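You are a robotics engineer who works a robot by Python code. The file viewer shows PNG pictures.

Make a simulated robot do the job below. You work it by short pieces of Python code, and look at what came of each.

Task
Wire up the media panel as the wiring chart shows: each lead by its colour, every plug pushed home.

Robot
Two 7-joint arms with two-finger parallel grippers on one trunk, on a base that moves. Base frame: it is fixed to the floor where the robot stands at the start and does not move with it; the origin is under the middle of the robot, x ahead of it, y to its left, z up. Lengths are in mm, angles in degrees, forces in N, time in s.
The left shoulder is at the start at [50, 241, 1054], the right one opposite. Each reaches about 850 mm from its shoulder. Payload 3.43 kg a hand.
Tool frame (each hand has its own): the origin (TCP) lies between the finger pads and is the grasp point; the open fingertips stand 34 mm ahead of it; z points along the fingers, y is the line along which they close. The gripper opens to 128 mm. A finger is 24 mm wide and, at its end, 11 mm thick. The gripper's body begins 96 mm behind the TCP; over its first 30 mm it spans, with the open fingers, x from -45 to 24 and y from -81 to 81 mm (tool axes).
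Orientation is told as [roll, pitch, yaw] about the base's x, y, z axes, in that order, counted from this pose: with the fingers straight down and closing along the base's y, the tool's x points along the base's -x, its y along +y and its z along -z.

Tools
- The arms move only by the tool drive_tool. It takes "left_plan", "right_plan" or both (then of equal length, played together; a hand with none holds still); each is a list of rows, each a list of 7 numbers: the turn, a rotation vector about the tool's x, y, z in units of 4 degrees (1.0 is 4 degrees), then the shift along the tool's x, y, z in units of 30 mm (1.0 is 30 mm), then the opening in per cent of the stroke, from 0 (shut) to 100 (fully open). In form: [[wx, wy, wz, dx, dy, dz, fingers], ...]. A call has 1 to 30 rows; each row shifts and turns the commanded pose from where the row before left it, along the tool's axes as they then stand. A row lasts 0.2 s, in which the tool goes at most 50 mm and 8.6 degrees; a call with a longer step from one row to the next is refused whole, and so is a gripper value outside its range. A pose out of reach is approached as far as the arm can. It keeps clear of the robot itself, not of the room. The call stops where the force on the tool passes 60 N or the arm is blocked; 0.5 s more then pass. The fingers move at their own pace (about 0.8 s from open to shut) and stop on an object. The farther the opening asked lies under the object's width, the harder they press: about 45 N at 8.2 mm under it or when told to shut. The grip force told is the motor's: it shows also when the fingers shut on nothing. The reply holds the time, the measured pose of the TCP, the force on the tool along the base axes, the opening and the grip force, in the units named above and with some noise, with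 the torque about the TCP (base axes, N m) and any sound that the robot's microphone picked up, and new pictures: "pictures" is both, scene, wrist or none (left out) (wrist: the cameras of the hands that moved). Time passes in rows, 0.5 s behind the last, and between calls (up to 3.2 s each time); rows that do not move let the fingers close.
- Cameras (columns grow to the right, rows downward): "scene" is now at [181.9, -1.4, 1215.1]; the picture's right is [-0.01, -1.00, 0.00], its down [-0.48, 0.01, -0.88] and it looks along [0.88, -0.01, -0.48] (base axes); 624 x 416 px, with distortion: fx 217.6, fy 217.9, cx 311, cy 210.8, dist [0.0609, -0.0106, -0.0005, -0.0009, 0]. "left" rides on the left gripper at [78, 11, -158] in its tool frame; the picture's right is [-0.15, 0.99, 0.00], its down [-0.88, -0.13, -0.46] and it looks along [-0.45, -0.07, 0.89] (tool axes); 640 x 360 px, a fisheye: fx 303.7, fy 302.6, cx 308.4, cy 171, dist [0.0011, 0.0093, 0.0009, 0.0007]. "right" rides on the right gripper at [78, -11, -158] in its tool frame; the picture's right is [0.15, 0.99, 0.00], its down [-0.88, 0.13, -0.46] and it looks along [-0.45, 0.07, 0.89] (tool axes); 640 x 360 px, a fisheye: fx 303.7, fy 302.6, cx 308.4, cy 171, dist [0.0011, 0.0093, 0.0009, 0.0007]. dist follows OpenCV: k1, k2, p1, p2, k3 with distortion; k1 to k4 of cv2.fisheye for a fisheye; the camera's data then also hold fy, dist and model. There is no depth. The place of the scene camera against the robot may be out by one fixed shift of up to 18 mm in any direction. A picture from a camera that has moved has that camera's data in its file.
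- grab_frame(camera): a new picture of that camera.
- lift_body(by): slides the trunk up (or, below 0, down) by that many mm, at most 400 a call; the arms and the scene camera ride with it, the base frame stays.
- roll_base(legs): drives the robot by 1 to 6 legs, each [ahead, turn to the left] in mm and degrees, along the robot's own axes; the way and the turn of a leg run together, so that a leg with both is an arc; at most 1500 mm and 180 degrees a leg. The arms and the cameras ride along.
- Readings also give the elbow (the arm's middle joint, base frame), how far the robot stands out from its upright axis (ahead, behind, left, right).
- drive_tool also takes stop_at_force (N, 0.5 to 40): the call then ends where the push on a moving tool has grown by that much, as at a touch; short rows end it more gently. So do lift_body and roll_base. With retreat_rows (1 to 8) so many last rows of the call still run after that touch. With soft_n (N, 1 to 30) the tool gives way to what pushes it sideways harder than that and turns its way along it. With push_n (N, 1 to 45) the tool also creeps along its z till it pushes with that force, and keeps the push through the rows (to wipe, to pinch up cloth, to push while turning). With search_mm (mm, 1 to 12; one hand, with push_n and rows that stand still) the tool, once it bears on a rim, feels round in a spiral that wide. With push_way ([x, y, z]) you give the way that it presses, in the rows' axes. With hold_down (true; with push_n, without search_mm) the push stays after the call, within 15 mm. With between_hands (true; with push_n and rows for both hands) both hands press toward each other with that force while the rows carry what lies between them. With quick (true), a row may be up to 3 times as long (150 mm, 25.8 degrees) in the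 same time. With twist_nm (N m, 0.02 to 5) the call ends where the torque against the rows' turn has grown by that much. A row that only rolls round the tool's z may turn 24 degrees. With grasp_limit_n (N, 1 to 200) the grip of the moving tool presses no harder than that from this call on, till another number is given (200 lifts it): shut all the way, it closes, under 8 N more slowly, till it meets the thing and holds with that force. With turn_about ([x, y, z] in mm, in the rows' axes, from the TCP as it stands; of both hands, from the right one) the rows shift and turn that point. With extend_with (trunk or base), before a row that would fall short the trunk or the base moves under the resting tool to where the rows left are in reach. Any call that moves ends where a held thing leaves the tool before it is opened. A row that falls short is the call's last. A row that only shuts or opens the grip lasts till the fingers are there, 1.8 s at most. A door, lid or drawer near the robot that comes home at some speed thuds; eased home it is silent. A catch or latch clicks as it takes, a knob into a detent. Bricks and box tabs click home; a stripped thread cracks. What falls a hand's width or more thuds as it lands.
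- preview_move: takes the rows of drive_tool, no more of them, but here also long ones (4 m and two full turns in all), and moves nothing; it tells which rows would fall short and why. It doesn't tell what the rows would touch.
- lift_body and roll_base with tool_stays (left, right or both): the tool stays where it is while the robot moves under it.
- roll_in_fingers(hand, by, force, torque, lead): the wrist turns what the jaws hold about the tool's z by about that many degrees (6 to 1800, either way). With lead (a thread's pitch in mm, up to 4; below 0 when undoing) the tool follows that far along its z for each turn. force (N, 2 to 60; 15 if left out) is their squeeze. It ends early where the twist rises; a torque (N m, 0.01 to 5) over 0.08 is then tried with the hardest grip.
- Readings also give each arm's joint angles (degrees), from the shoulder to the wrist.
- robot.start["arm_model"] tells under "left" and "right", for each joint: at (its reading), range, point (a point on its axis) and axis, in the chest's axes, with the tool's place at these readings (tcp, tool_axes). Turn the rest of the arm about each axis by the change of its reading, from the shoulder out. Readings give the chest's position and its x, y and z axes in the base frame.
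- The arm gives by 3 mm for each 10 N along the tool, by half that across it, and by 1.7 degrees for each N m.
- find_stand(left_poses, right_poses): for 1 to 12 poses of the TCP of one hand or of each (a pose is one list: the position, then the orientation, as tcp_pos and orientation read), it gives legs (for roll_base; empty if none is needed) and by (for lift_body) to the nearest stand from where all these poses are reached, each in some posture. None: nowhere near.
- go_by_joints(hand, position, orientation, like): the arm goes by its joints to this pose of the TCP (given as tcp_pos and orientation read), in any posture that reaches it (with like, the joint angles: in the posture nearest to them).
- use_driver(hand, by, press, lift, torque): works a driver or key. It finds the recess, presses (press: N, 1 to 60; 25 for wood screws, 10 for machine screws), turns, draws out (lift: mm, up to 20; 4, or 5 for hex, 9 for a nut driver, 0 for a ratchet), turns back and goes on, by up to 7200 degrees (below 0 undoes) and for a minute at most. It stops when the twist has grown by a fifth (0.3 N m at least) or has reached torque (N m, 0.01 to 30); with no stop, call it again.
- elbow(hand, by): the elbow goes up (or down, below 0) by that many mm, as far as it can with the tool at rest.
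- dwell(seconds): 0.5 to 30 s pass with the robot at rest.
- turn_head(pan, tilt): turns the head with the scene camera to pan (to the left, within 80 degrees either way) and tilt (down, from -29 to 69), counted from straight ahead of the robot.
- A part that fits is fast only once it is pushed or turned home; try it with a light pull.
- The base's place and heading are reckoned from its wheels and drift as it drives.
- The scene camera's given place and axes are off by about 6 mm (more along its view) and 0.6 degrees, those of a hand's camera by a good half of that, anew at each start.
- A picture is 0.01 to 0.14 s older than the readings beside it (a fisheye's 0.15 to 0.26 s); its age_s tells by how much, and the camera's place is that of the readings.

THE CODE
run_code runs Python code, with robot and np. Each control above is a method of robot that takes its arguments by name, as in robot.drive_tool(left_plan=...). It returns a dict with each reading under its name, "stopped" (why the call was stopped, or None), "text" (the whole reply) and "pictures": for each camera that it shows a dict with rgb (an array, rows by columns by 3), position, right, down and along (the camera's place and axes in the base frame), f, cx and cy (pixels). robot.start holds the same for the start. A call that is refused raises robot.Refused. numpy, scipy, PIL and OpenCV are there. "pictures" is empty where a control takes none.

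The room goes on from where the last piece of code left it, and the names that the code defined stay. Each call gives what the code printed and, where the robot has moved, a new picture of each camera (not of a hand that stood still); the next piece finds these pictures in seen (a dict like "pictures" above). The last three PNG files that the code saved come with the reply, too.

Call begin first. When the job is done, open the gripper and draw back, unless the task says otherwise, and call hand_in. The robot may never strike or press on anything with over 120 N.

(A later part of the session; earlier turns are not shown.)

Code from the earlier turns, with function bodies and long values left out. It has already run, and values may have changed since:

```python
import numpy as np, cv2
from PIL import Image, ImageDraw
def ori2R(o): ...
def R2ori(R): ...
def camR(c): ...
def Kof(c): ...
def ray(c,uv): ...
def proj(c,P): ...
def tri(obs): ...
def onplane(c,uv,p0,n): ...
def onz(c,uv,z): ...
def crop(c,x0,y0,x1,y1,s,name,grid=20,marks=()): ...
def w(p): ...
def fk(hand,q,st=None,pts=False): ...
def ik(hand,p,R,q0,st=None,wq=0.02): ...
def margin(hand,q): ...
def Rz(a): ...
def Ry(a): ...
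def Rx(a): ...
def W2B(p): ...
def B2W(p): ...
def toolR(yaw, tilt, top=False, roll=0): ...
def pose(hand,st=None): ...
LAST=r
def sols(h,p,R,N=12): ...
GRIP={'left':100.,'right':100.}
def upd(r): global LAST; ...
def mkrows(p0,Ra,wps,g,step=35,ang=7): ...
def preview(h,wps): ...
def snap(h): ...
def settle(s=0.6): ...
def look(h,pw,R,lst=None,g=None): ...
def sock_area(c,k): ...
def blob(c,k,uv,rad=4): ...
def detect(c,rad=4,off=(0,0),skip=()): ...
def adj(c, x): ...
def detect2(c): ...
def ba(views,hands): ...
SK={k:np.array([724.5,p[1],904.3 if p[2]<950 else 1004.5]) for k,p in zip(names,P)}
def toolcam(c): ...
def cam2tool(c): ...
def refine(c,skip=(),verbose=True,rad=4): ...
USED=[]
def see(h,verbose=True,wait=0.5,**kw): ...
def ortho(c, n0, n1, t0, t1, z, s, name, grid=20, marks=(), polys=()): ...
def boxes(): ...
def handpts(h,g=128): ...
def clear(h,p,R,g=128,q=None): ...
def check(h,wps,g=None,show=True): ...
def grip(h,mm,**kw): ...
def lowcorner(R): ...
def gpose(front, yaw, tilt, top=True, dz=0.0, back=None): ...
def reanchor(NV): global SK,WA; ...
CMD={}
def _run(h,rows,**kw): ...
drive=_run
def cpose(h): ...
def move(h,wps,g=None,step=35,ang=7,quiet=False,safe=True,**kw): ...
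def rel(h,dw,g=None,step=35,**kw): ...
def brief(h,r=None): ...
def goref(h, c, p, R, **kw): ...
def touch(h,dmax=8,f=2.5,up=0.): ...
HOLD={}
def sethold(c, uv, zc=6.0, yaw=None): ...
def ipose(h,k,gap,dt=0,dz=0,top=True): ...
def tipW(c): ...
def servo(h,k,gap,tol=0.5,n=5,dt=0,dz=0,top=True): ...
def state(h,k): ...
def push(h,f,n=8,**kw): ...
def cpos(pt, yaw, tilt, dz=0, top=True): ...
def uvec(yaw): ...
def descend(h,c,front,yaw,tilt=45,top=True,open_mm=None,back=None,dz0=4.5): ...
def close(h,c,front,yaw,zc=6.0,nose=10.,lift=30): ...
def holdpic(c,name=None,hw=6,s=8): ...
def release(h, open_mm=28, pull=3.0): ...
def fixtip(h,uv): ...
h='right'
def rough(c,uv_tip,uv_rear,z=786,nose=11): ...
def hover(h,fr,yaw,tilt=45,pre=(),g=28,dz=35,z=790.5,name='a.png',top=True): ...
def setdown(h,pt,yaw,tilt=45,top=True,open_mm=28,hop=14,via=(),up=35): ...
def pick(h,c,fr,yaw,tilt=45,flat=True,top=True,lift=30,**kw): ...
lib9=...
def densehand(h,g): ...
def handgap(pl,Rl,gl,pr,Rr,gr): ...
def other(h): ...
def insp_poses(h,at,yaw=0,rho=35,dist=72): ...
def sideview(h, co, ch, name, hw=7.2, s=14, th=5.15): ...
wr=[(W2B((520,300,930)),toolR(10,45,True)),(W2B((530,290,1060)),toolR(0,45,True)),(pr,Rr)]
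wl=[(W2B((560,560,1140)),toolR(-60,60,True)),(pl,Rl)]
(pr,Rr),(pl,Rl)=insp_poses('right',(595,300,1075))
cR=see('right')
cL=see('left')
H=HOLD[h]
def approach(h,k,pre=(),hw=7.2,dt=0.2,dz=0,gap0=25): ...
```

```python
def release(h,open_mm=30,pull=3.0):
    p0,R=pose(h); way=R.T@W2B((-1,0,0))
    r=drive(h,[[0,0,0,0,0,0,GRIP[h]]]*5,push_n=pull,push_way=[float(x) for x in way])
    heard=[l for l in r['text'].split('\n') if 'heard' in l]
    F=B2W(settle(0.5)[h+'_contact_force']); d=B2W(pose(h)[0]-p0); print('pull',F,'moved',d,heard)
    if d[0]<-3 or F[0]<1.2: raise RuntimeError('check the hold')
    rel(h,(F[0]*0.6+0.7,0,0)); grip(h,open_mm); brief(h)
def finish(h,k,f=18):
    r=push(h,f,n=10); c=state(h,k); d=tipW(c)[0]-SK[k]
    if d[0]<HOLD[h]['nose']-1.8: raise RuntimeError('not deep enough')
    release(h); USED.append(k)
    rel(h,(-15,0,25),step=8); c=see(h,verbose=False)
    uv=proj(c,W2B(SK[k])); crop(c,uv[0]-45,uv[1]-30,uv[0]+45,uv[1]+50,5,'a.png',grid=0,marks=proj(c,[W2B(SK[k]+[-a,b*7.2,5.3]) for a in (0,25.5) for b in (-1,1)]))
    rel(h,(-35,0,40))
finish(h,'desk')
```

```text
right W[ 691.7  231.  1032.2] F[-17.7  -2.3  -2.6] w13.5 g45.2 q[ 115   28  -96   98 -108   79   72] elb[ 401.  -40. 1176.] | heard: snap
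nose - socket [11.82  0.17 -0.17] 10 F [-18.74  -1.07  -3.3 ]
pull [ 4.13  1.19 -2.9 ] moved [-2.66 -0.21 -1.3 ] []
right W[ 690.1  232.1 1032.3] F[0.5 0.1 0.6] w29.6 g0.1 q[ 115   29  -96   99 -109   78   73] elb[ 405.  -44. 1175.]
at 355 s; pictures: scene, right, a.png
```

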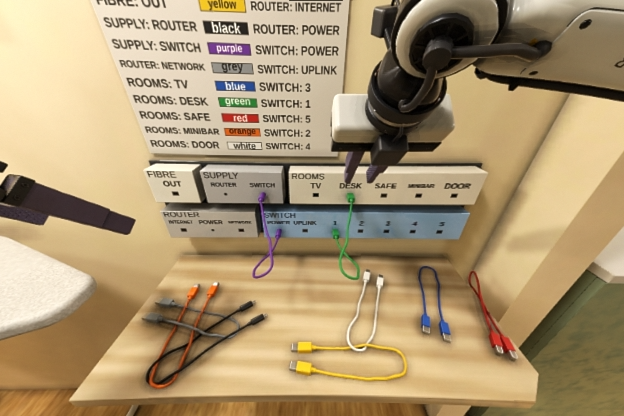

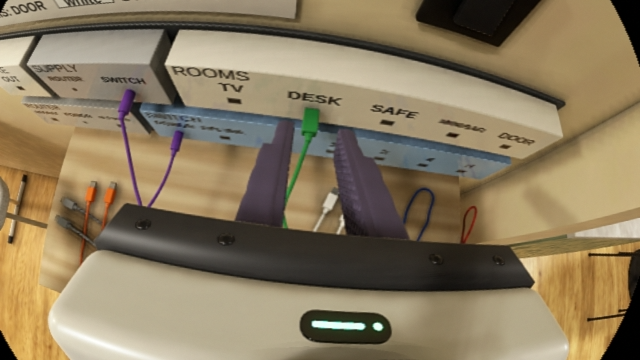

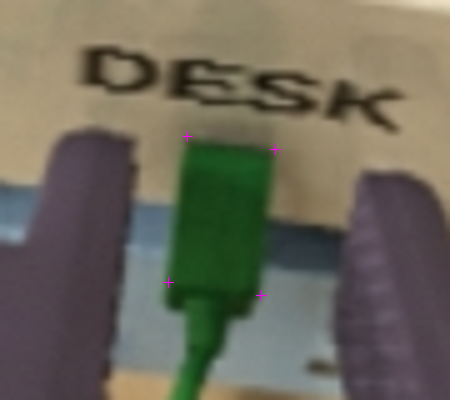

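```python
rel(h,(35,0,-40))
c=see(h,verbose=False); p,R=ipose(h,'desk',-10.5,dt=0.2,dz=8); goref(h,c,p,R,step=8,quiet=True,safe=False)
c=see(h,verbose=False); p,R=ipose(h,'desk',-10.5,dt=0.2); rel(h,B2W(p-c['tcp2']),step=3)
grip(h,0); brief(h); c0=state(h,'desk')
push(h,10,n=6); c1=state(h,'desk')
F=B2W(LAST[h+'_contact_force']); rel(h,(min(0,F[0]+2)*0.45,0,0)); grip(h,30); brief(h)
rel(h,(-15,0,25),step=8); c=see(h,verbose=False); k='desk'
uv=proj(c,W2B(SK[k])); crop(c,uv[0]-45,uv[1]-30,uv[0]+45,uv[1]+50,5,'a.png',grid=0,marks=proj(c,[W2B(SK[k]+[-a,b*7.2,5.3]) for a in (0,25.5) for b in (-1,1)]))
rel(h,(-35,0,40))
```

```text
right W[ 688.   230.6 1032.2] F[-1.6 -0.5  0.7] w14.0 g45.0 q[ 115   29  -96  100 -110   78   73] elb[ 404.  -44. 1174.]
nose - socket [10.43  0.42 -0.22] 11 F [-1.77 -0.03 -0.5 ]
right W[ 689.3  231.8 1031.4] F[-8.6 -1.2 -1. ] w14.0 g45.2 q[ 115   29  -95   99 -110   79   73] elb[ 405.  -41. 1178.]
nose - socket [11.13  0.38 -0.26] 12 F [-8.43 -0.87  0.2 ]
right W[ 689.3  231.7 1031.4] F[ 0.3 -0.  -0.3] w30.1 g0.2 q[ 115   29  -95  100 -110   79   73] elb[ 406.  -41. 1177.]
at 366 s; pictures: scene, right, a.png
```

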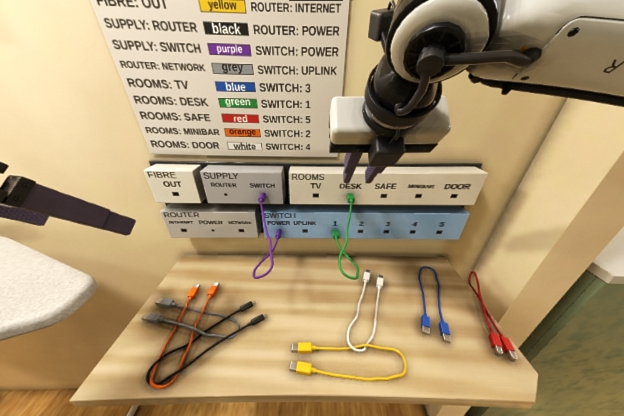

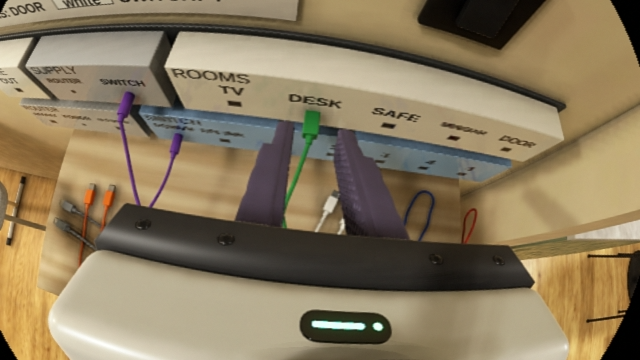

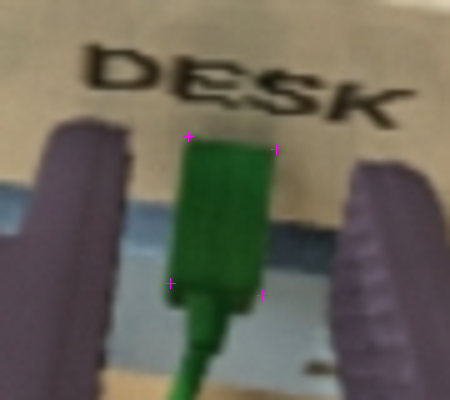

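```python
def release(h,open_mm=30,pull=3.0):
    p0,R=pose(h); way=R.T@W2B((1,0,0)); z=[[0,0,0,0,0,0,GRIP[h]]]
    r=drive(h,z*5,push_n=pull,push_way=[float(-x) for x in way])
    heard=[l for l in r['text'].split('\n') if 'heard' in l]
    F=B2W(settle(0.5)[h+'_contact_force']); d=B2W(pose(h)[0]-p0); print('pull',F,'moved',d,heard)
    if d[0]<-4 or F[0]<1.2: raise RuntimeError('check the hold')
    r=drive(h,z*6,push_n=10,push_way=[float(x) for x in way]); F=B2W(r[h+'_contact_force']); print('re-push',F)
    rel(h,(min(0,F[0]+2)*0.45,0,0)); grip(h,open_mm); brief(h)
ZC=5.35
wl=[(W2B((570,760,1130)),toolR(-35,40,True))]
check('left',wl); move('left',wl,quiet=True)
h='right'; fr=(575.5,663); yaw=82
pre=[(W2B((500,260,1080)),toolR(20,45,True)),(W2B((490,520,1000)),toolR(70,45,True)),(W2B((520,600,900)),toolR(80,45,True))]
check(h,pre+[gpose(fr,yaw,45,True,0)],g=22)
preview(h,pre+[gpose(fr,yaw,45,True,0)])
print(handgap(*pose('left'),128,*gpose(fr,yaw,45,True,100),28))
```

```text
check [(126.5, ('wall', 'finger')), (140.3, ('panel', 'finger')), (183.1, ('board', 'finger')), (184.0, ('wall', 'body'))] ikerr 0.0 margin 16 q [103.  75. -55.  85. -75.  99. -16.]
check [(0.0, ('shelf', 'finger')), (68.6, ('shelf', 'body')), (80.7, ('panel', 'body')), (96.4, ('panel', 'finger'))] ikerr 0.0 margin 10 q [ 80. -13. -91.  60. -90.  42. -13.]
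every row is in reach
85.82251560918648
at 368 s; pictures: scene, left
```

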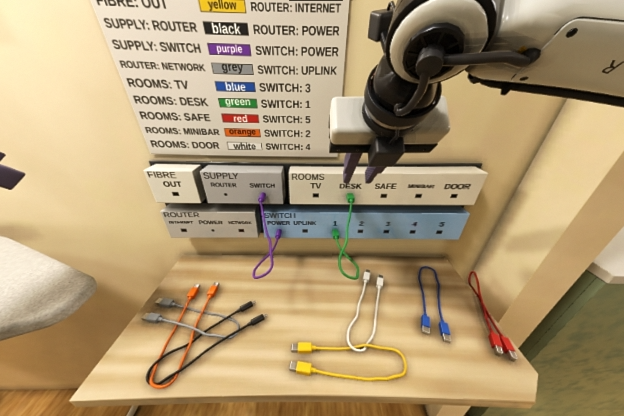

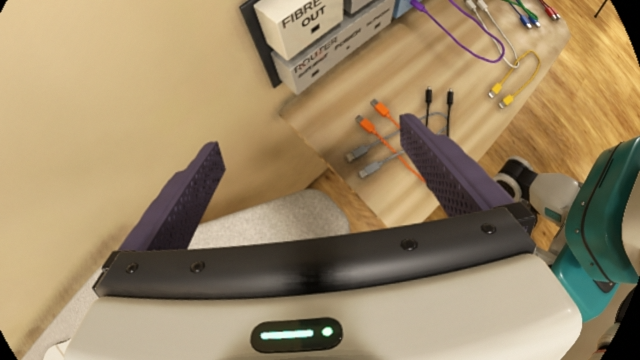

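```python
wl=[(W2B((540,760,1110)),toolR(-40,35,True))]
move('left',wl,quiet=True)
c=hover(h,fr,78,pre=pre,g=27)
```

```text
check [(35.0, ('shelf', 'finger')), (87.6, ('panel', 'body')), (96.6, ('panel', 'finger')), (103.6, ('shelf', 'body'))] ikerr 0.0 margin 11 q [ 85. -12. -92.  65. -93.  42.  -1.]
pic 115 sockets ['network', 'rpower', 'internet'] res 0.06 x [-1.22 -0.64  0.69  0.11 -0.06  0.03] tcpW [567.95 630.38 846.72] read [568.02 630.21 846.6 ]
at 376 s; pictures: scene, right, left, a.png
```

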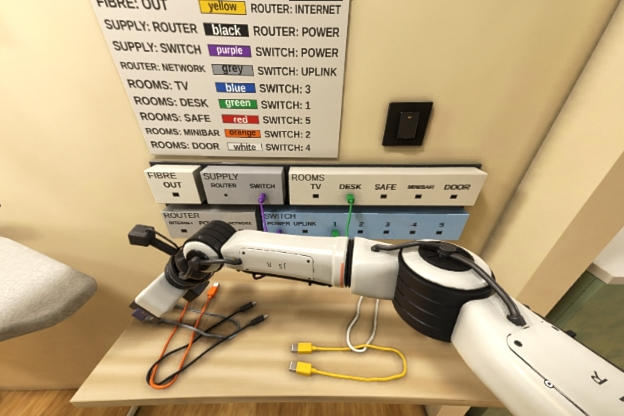

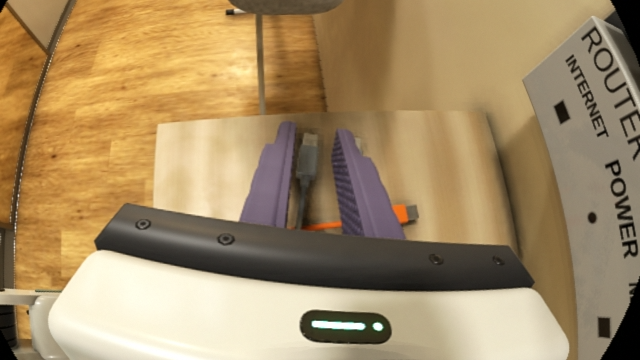

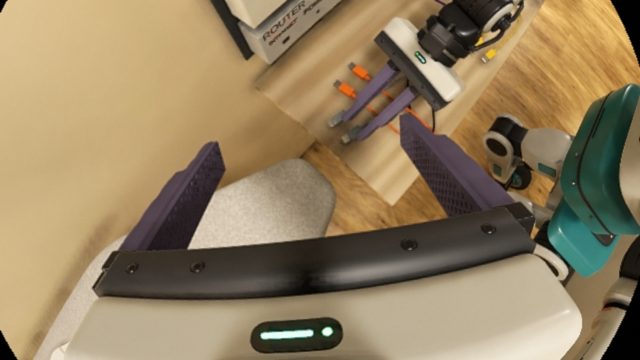

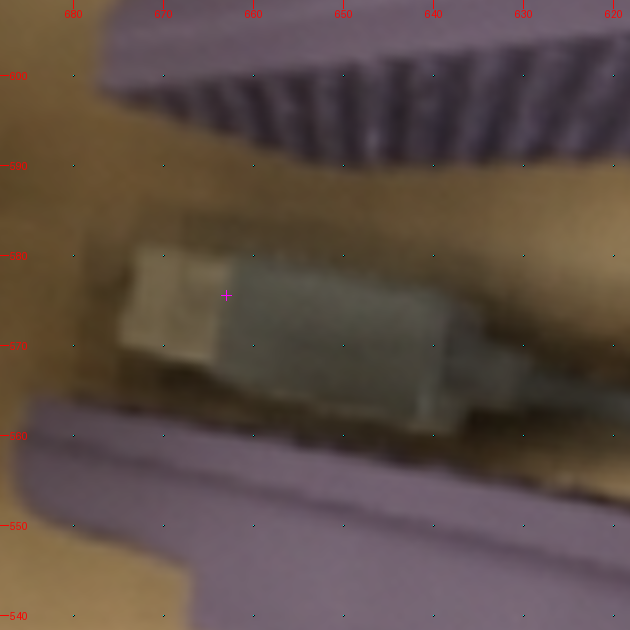

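```python
def pick(h,c,fr,yaw,tilt=45,flat=True,top=True,lift=30,**kw):
    c=descend(h,c,fr,yaw,tilt,top,**kw)
    m=np.array(fr)-10*uvec(yaw)[:2]
    I1=ortho(c,m[0]-32,m[0]+32,m[1]-32,m[1]+32,790.5 if flat else 786,7.5,None,grid=10,marks=[fr])
    c2=close(h,c,fr,yaw,zc=ZC if flat else 5.7,nose=12 if flat else 10,lift=lift)
    I2=holdpic(c2,s=6,hw=7.2 if flat else 6).crop((0,0,480,480))
    Image.fromarray(np.hstack([I1,I2])).save('a.png'); return c2
c2=pick(h,c,(573.5,663),79)
```

```text
touch True corner [570.5  642.74 779.75] F [0.77 0.56 1.  ]
corner [570.97 643.3  779.62] front ahead 19.8 left 1.3 1
right W[567.4 627.4 812.2] F[ 0.5 -0.4  0.6] w13.8 g44.8 q[ 81 -13 -94  63 -94  39  -5] elb[ 443.  175. 1011.]
width 13.8 F [ 0.28 -0.23  0.  ]
at 384 s; pictures: scene, right, a.png
```

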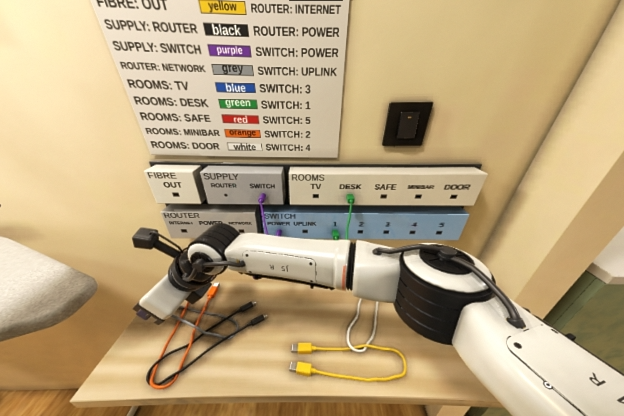

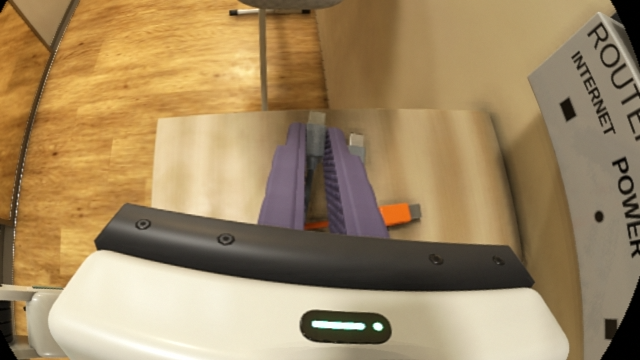

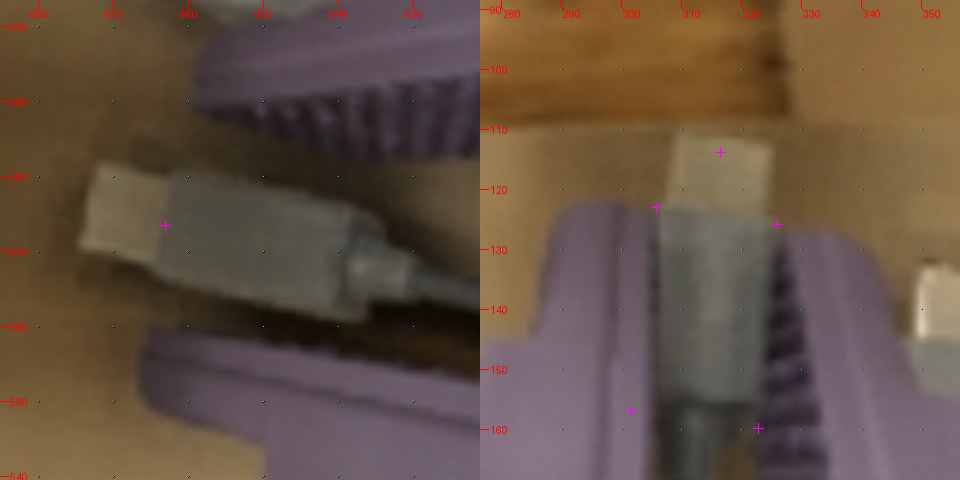

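```python
move(h,[cpos((540,620),79,45,60),cpos((490,450),85,45,60)],step=10,quiet=True)
move('left',[(W2B((540,640,1010)),toolR(-20,30,True))],quiet=True)
cL=see('left'); ortho(cL,430,700,380,700,786,3.2,'a.png'); brief(h)
```

```text
pic 119 sockets ['internet'] res 0.03 x [-0.99  0.11 -0.15 -0.   -0.08 -0.04] tcpW [ 538.3   640.32 1011.27] read [ 537.51  638.54 1011.9 ]
right W[489.5 436.  873.6] F[0.2 1.  0. ] w13.8 g44.5 q[ 89  26 -91 112 -93  44   1] elb[ 437.  -29. 1046.]
at 391 s; pictures: scene, right, left, a.png
```

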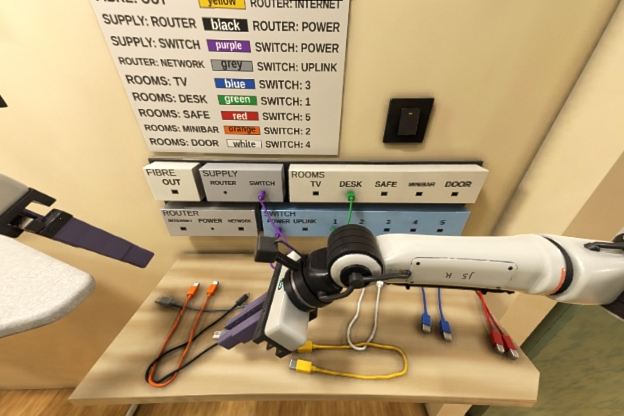

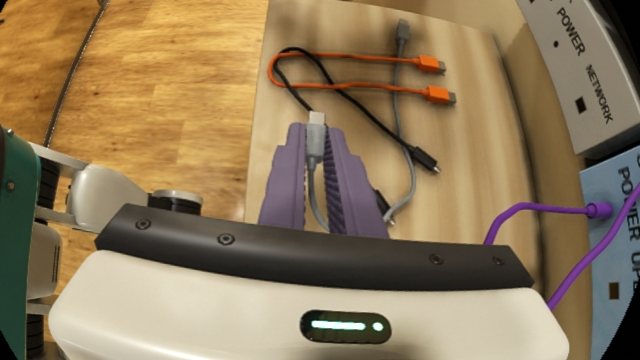

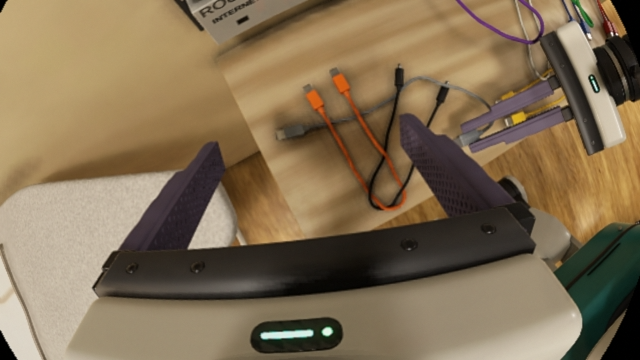

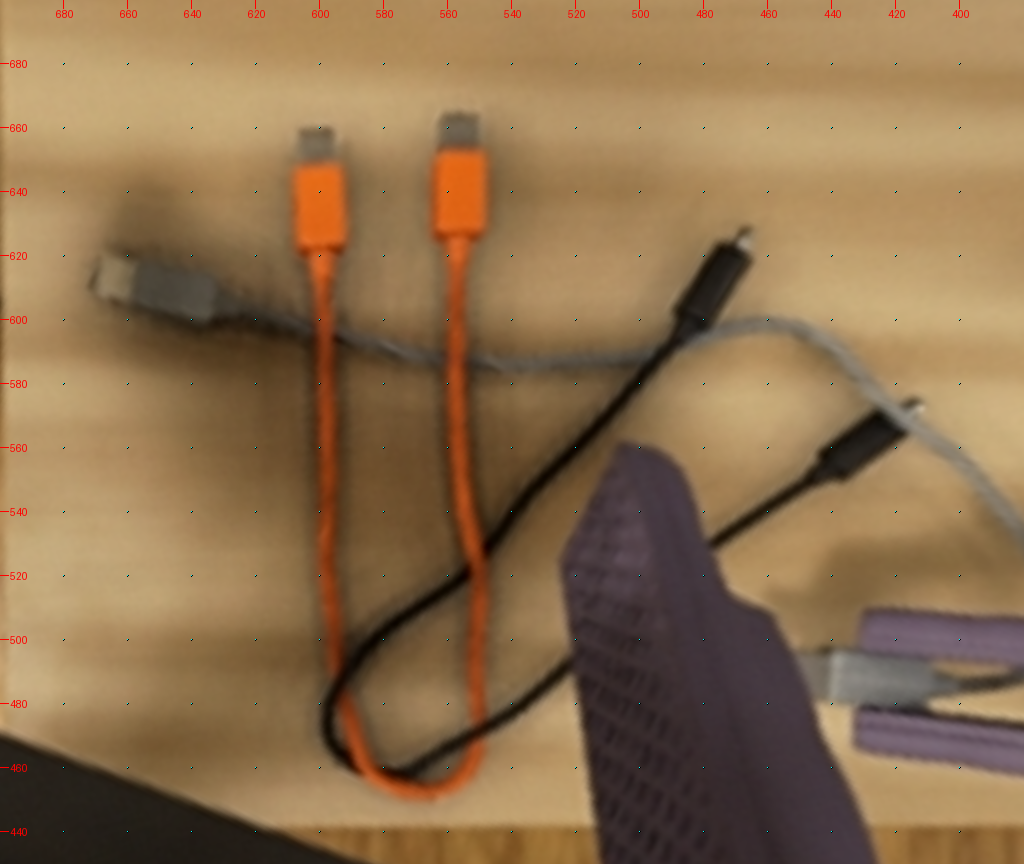

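```python
move('left',[(W2B((530,600,960)),toolR(0,25,True))],quiet=True)
r=rel(h,(0,-170,-10),step=10,stop_at_force=4); brief(h)
cL=see('left'); ortho(cL,430,700,380,700,786,3.2,'a.png')
```

```text
right W[489.9 264.4 862.7] F[ 0.5  0.9 -0.8] w13.8 g45.0 q[ 82  58 -87 122 -76  47 -30] elb[ 327. -162. 1041.]
pic 120 sockets [] res 0.00 x [0. 0. 0. 0. 0. 0.] tcpW [528.04 603.12 959.23] read [528.84 601.43 960.5 ]
at 400 s; pictures: scene, right, left, a.png
```

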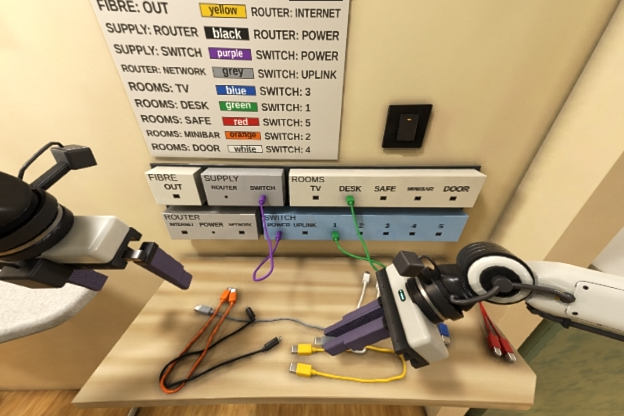

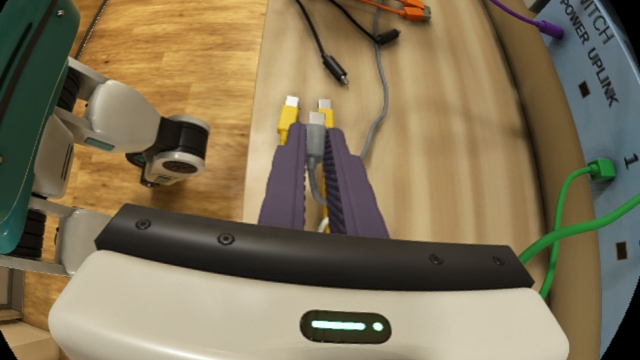

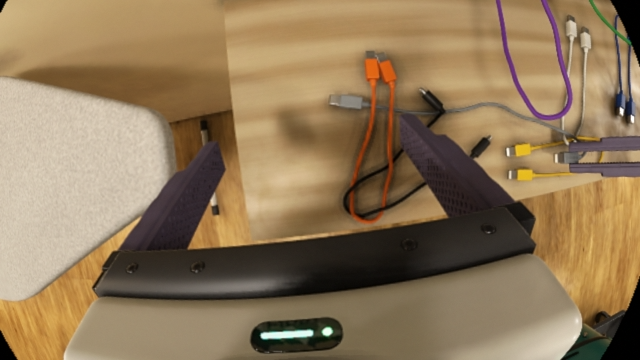

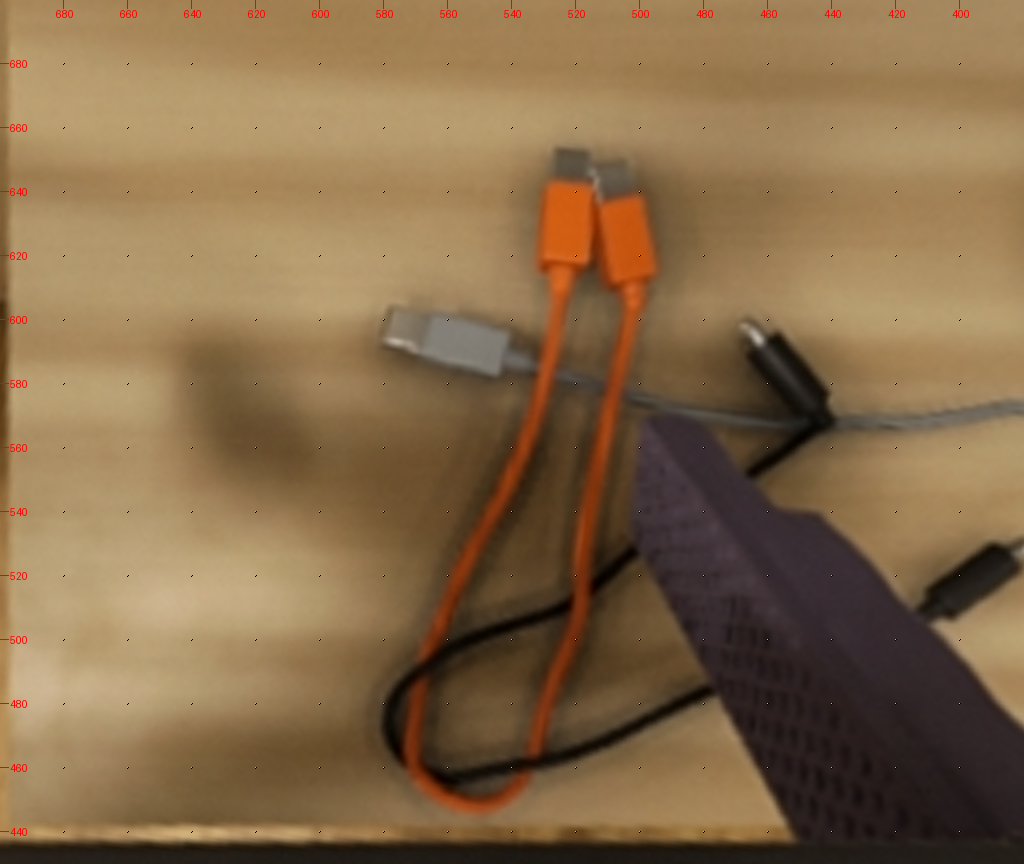

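```python
move('right',[cpos((485,280),50,45,50)],step=10,ang=4,quiet=True)
c=hover('left',(640,514),3,g=52,dz=35)
```

```text
check [(35.0, ('shelf', 'finger')), (65.8, ('board', 'arm')), (96.7, ('panel', 'finger')), (103.6, ('shelf', 'body'))] ikerr 0.0 margin 12 q [  73.   49.  -82.  129. -146.   87.   82.]
pic 121 sockets [] res 0.00 x [0. 0. 0. 0. 0. 0.] tcpW [603.22 509.72 846.63] read [602.76 510.73 848.3 ]
at 405 s; pictures: scene, right, left, a.png
```

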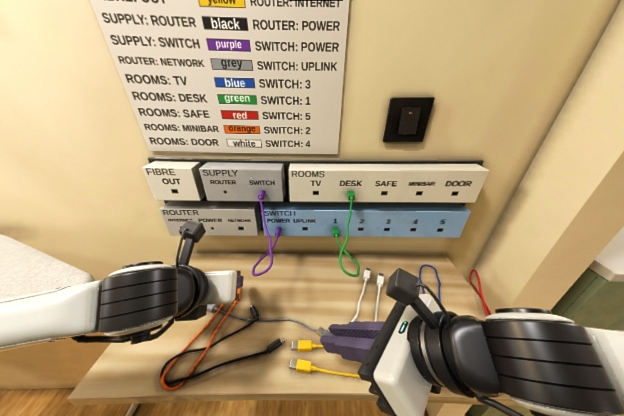

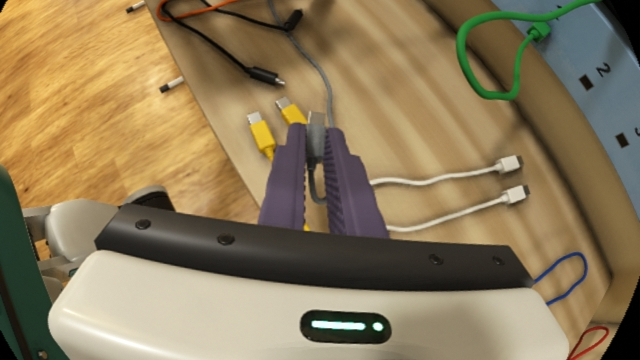

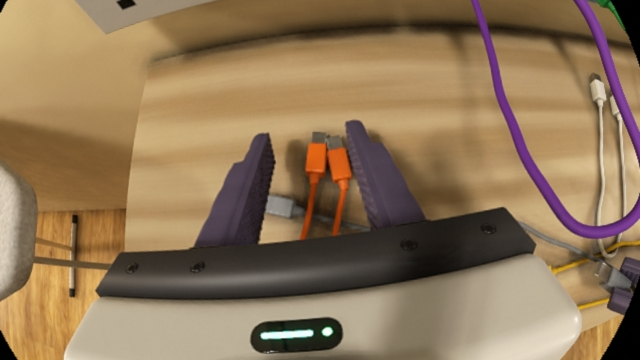

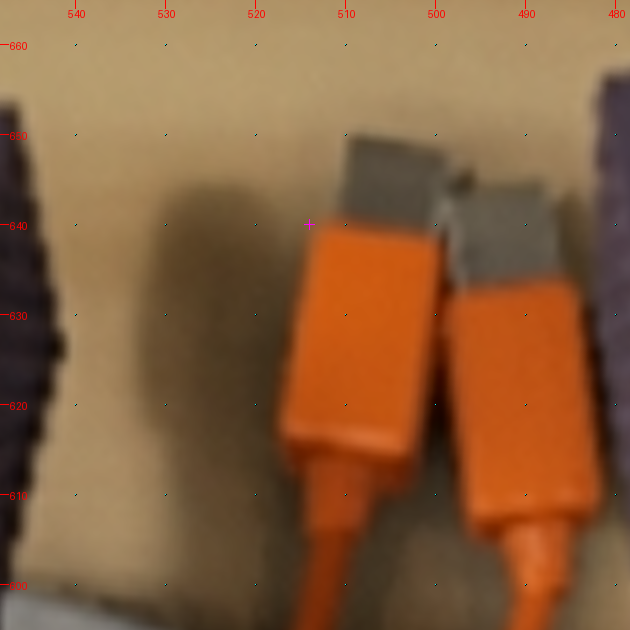

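```python
h='left'
c=descend(h,c,(636,499.5),0,open_mm=48,back=16)
grip(h,0); brief(h)
rel(h,(-5,10,45),step=6); brief(h)
cR=see('right',verbose=False); crop(cR,150,0,400,130,4,'a.png')
```

```text
touch True corner [620.15 499.77 779.55] F [ 0.07  0.44 -0.6 ]
corner [620.77 499.88 778.45] front ahead 15.2 left -0.4 0
left W[604.6 499.3 812.3] F[ 0.   0.2 -0.4] w28.3 g45.3 q[  71   48  -84  127 -150   83   81] elb[359. 792. 982.]
left W[601.5 508.5 858. ] F[ 0.3 -0.4  0.2] w28.3 g45.0 q[  75   50  -80  130 -142   86   78] elb[ 355.  800. 1002.]
at 418 s; pictures: scene, left, a.png
```

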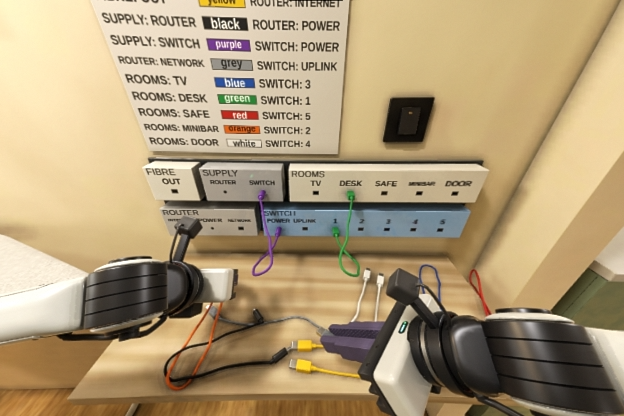

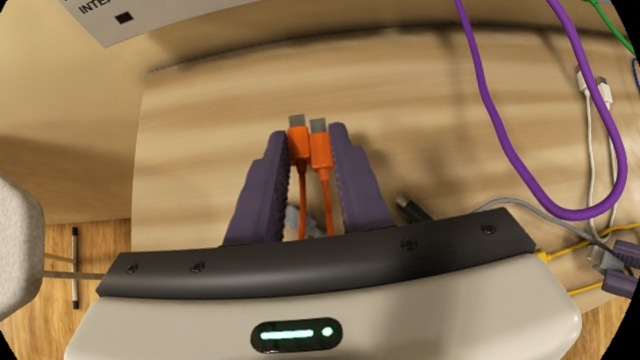

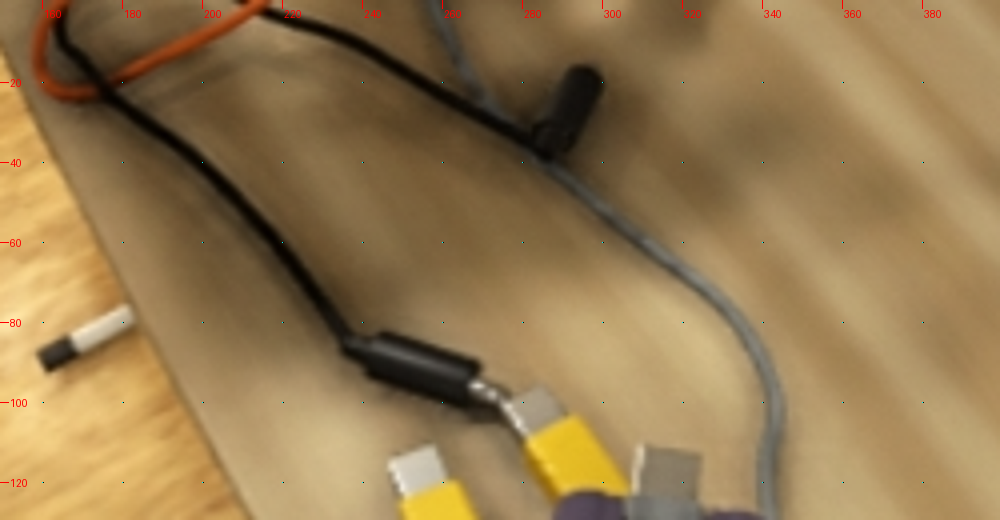

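```python
r=rel('right',(0,-100,10),step=10,stop_at_force=4); brief('right')
cS=snap('scene'); crop(cS,140,270,400,410,4.5,'a.png')
```

```text
right W[480.2 259.9 864. ] F[ 0.4 -0.4 -0.7] w13.8 g45.0 q[  84   59  -89  144 -125   54   44] elb[ 326. -165. 1032.] | right hand out of reach, approached as far as the arm can: row 2 (row 2: joint 4 at its end (1 is at the shoulder); short by 10.0 mm and 0.0 degrees)
at 421 s; pictures: scene, right, a.png
```

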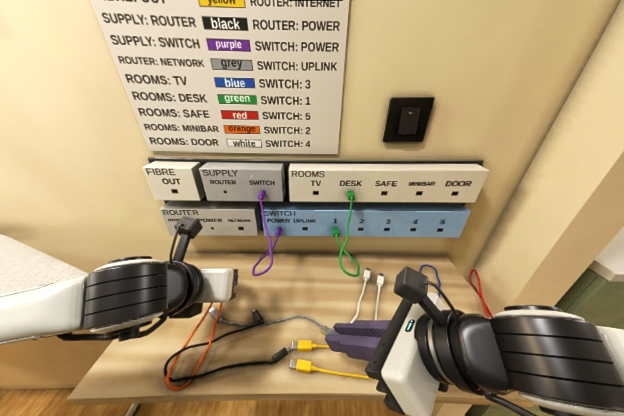

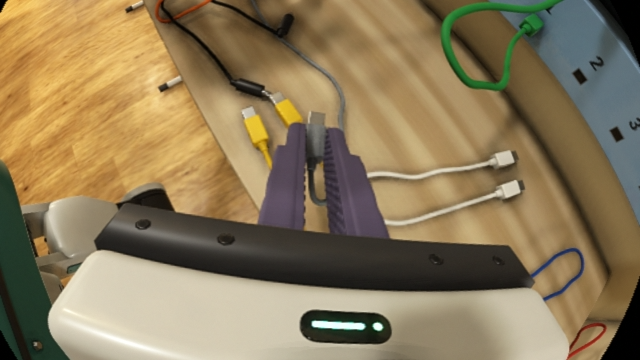

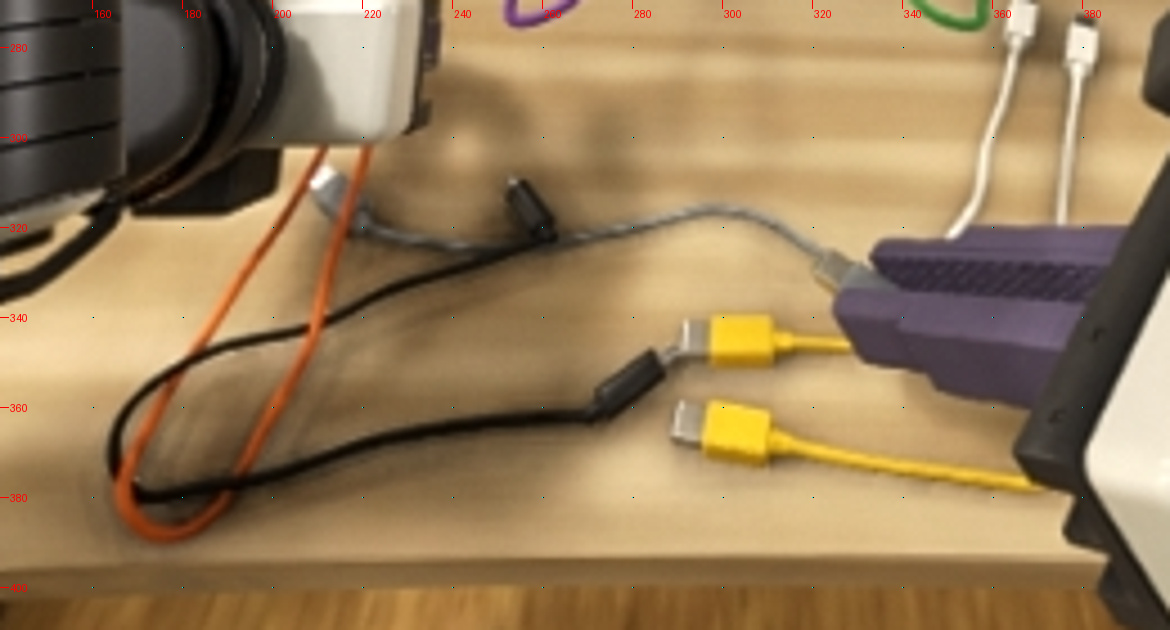

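```python
r=upd(robot.lift_body(by=120,tool_stays='both')); CMD.clear(); brief('left'); brief('right'); print(r['chest position'])
r=rel('right',(0,-100,0),step=10,stop_at_force=4); brief('right')
cS=snap('scene'); crop(cS,160,280,420,416,4.5,'a.png')
```

```text
left W[601.1 509.  856.4] F[ 0.1 -0.5 -0.4] w28.3 g45.2 q[  62   48  -90  123 -162   75   85] elb[ 341.  790. 1070.]
right W[478.9 261.4 864.5] F[-0.8 -0.4 -0.6] w13.8 g45.3 q[  65   57  -98  136 -153   45   48] elb[ 316. -157. 1086.]
[194.1, 285.9, 1171.8]
right W[479.3 160.5 866. ] F[-0.1  0.8  0.7] w13.8 g45.1 q[  69   78 -102  135 -136   28   25] elb[ 225. -208. 1136.]
at 430 s; pictures: scene, right, a.png
```

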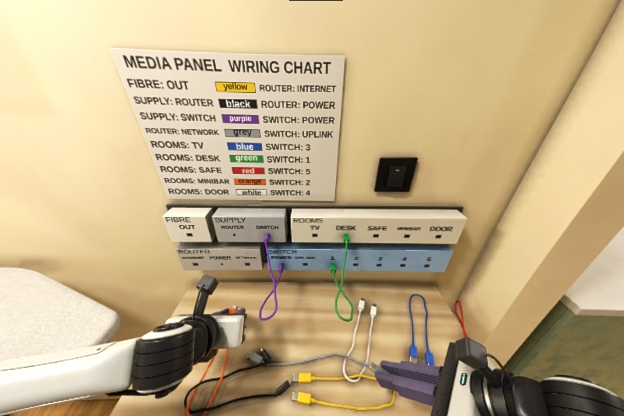

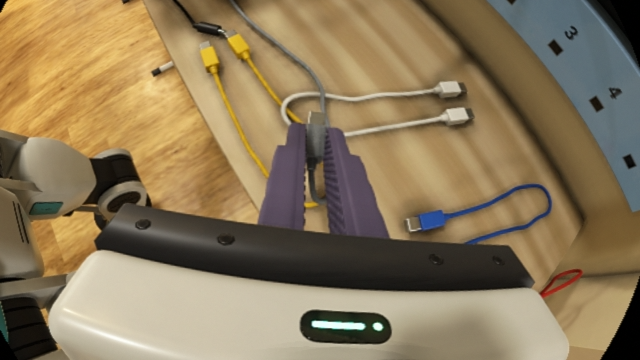

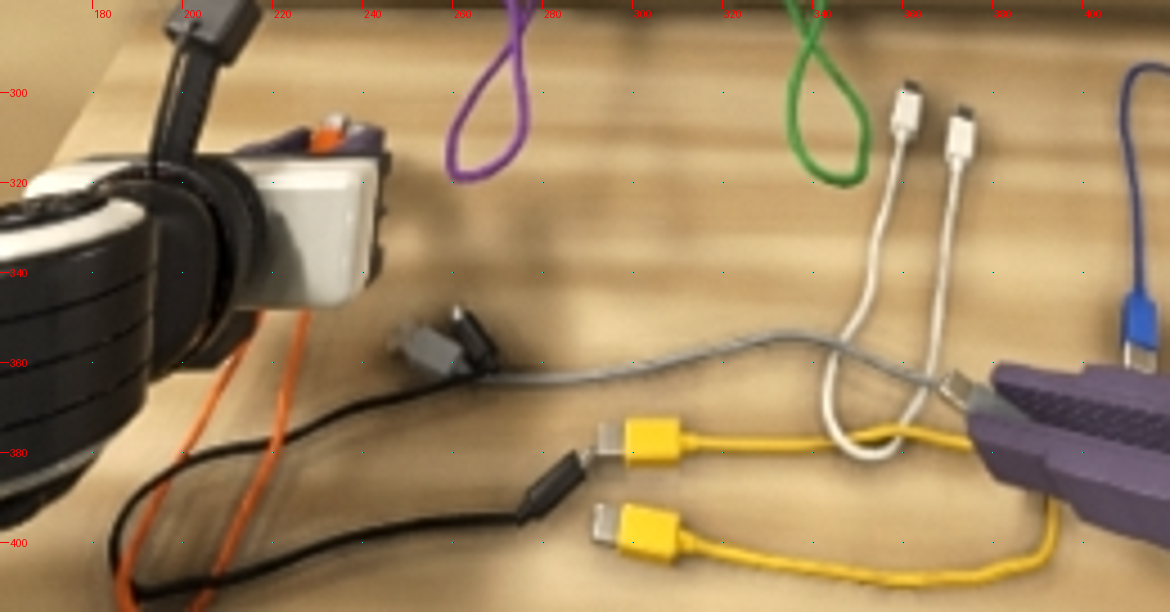

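```python
upd(robot.turn_head(pan=0,tilt=48))
r=rel('right',(0,-60,0),step=6,stop_at_force=3); brief('right')
cS=snap('scene'); crop(cS,170,200,430,350,4.5,'a.png')
```

```text
right W[479.6 101.7 865.2] F[0.3 1.  0.4] w13.8 g44.6 q[  71   88 -104  131 -109   22   -6] elb[ 178. -220. 1157.]
at 437 s; pictures: scene, right, a.png
```

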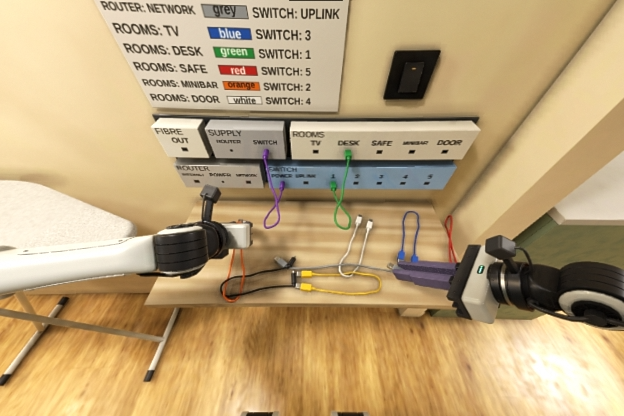

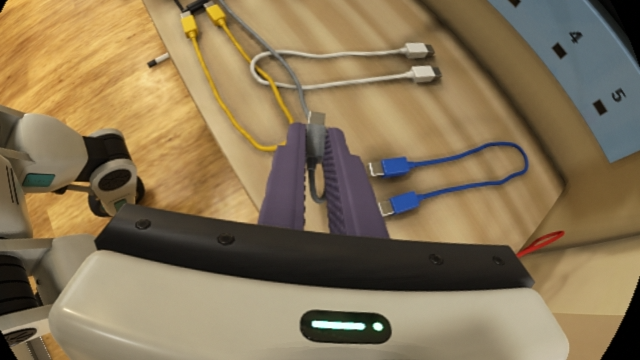

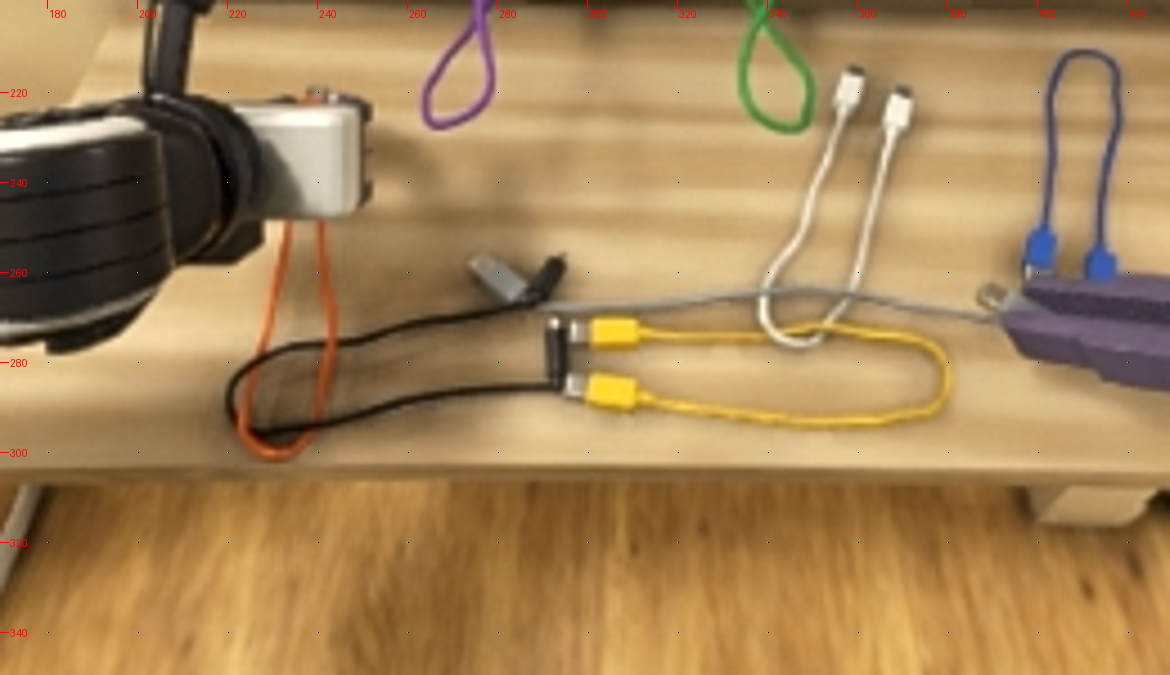

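```python
r=rel('left',(25,110,0),step=8,stop_at_force=3); brief('left')
cS=snap('scene'); crop(cS,140,200,400,320,4.5,'a.png')
```

```text
left W[623.1 619.3 858.4] F[-0.3 -0.1 -0.5] w28.3 g44.9 q[  64   66  -89  119 -156   56   76] elb[ 281.  845. 1110.]
at 444 s; pictures: scene, left, a.png
```

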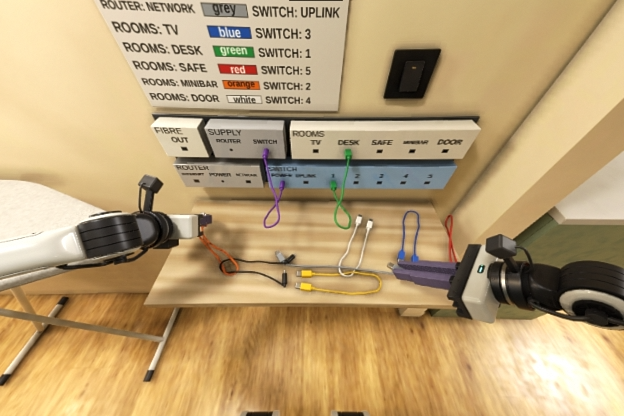

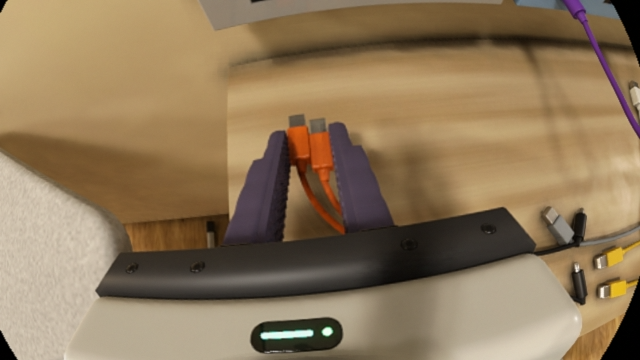

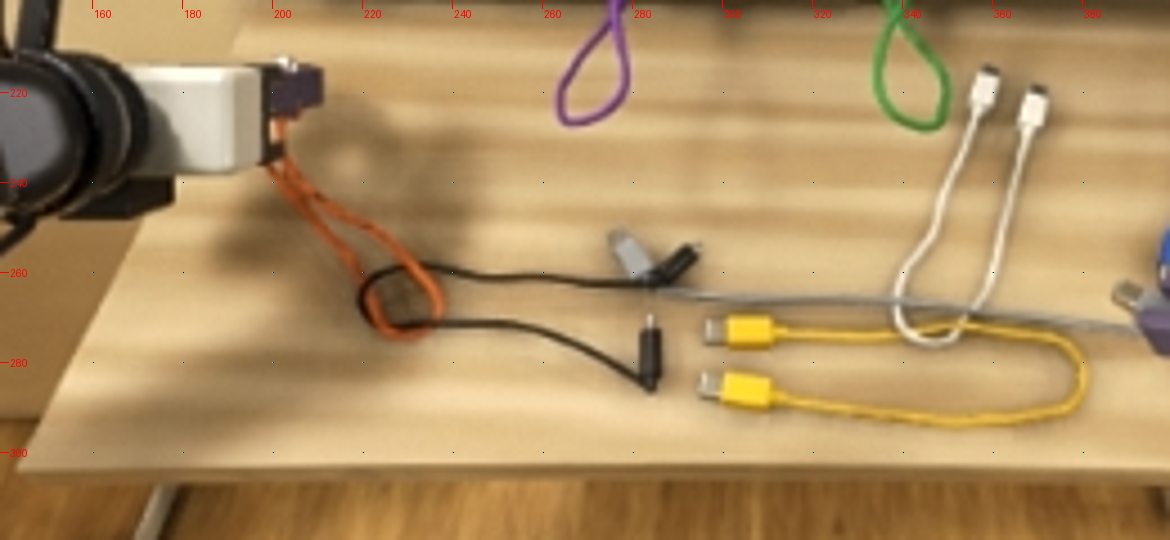

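```python
r=rel('left',(0,60,0),step=6,stop_at_force=3); brief('left'); brief('right')
cS=snap('scene'); crop(cS,140,200,400,320,4.5,'a.png')
```

```text
left W[627.7 680.  859.6] F[-0.1  0.2  0.3] w28.3 g45.0 q[  64   74  -88  116 -151   46   68] elb[ 247.  865. 1126.]
right W[479.7 102.  865.2] F[-0.  -0.5  0.2] w13.8 g44.9 q[  72   88 -104  131 -109   22   -6] elb[ 172. -218. 1158.]
at 448 s; pictures: scene, left, a.png
```

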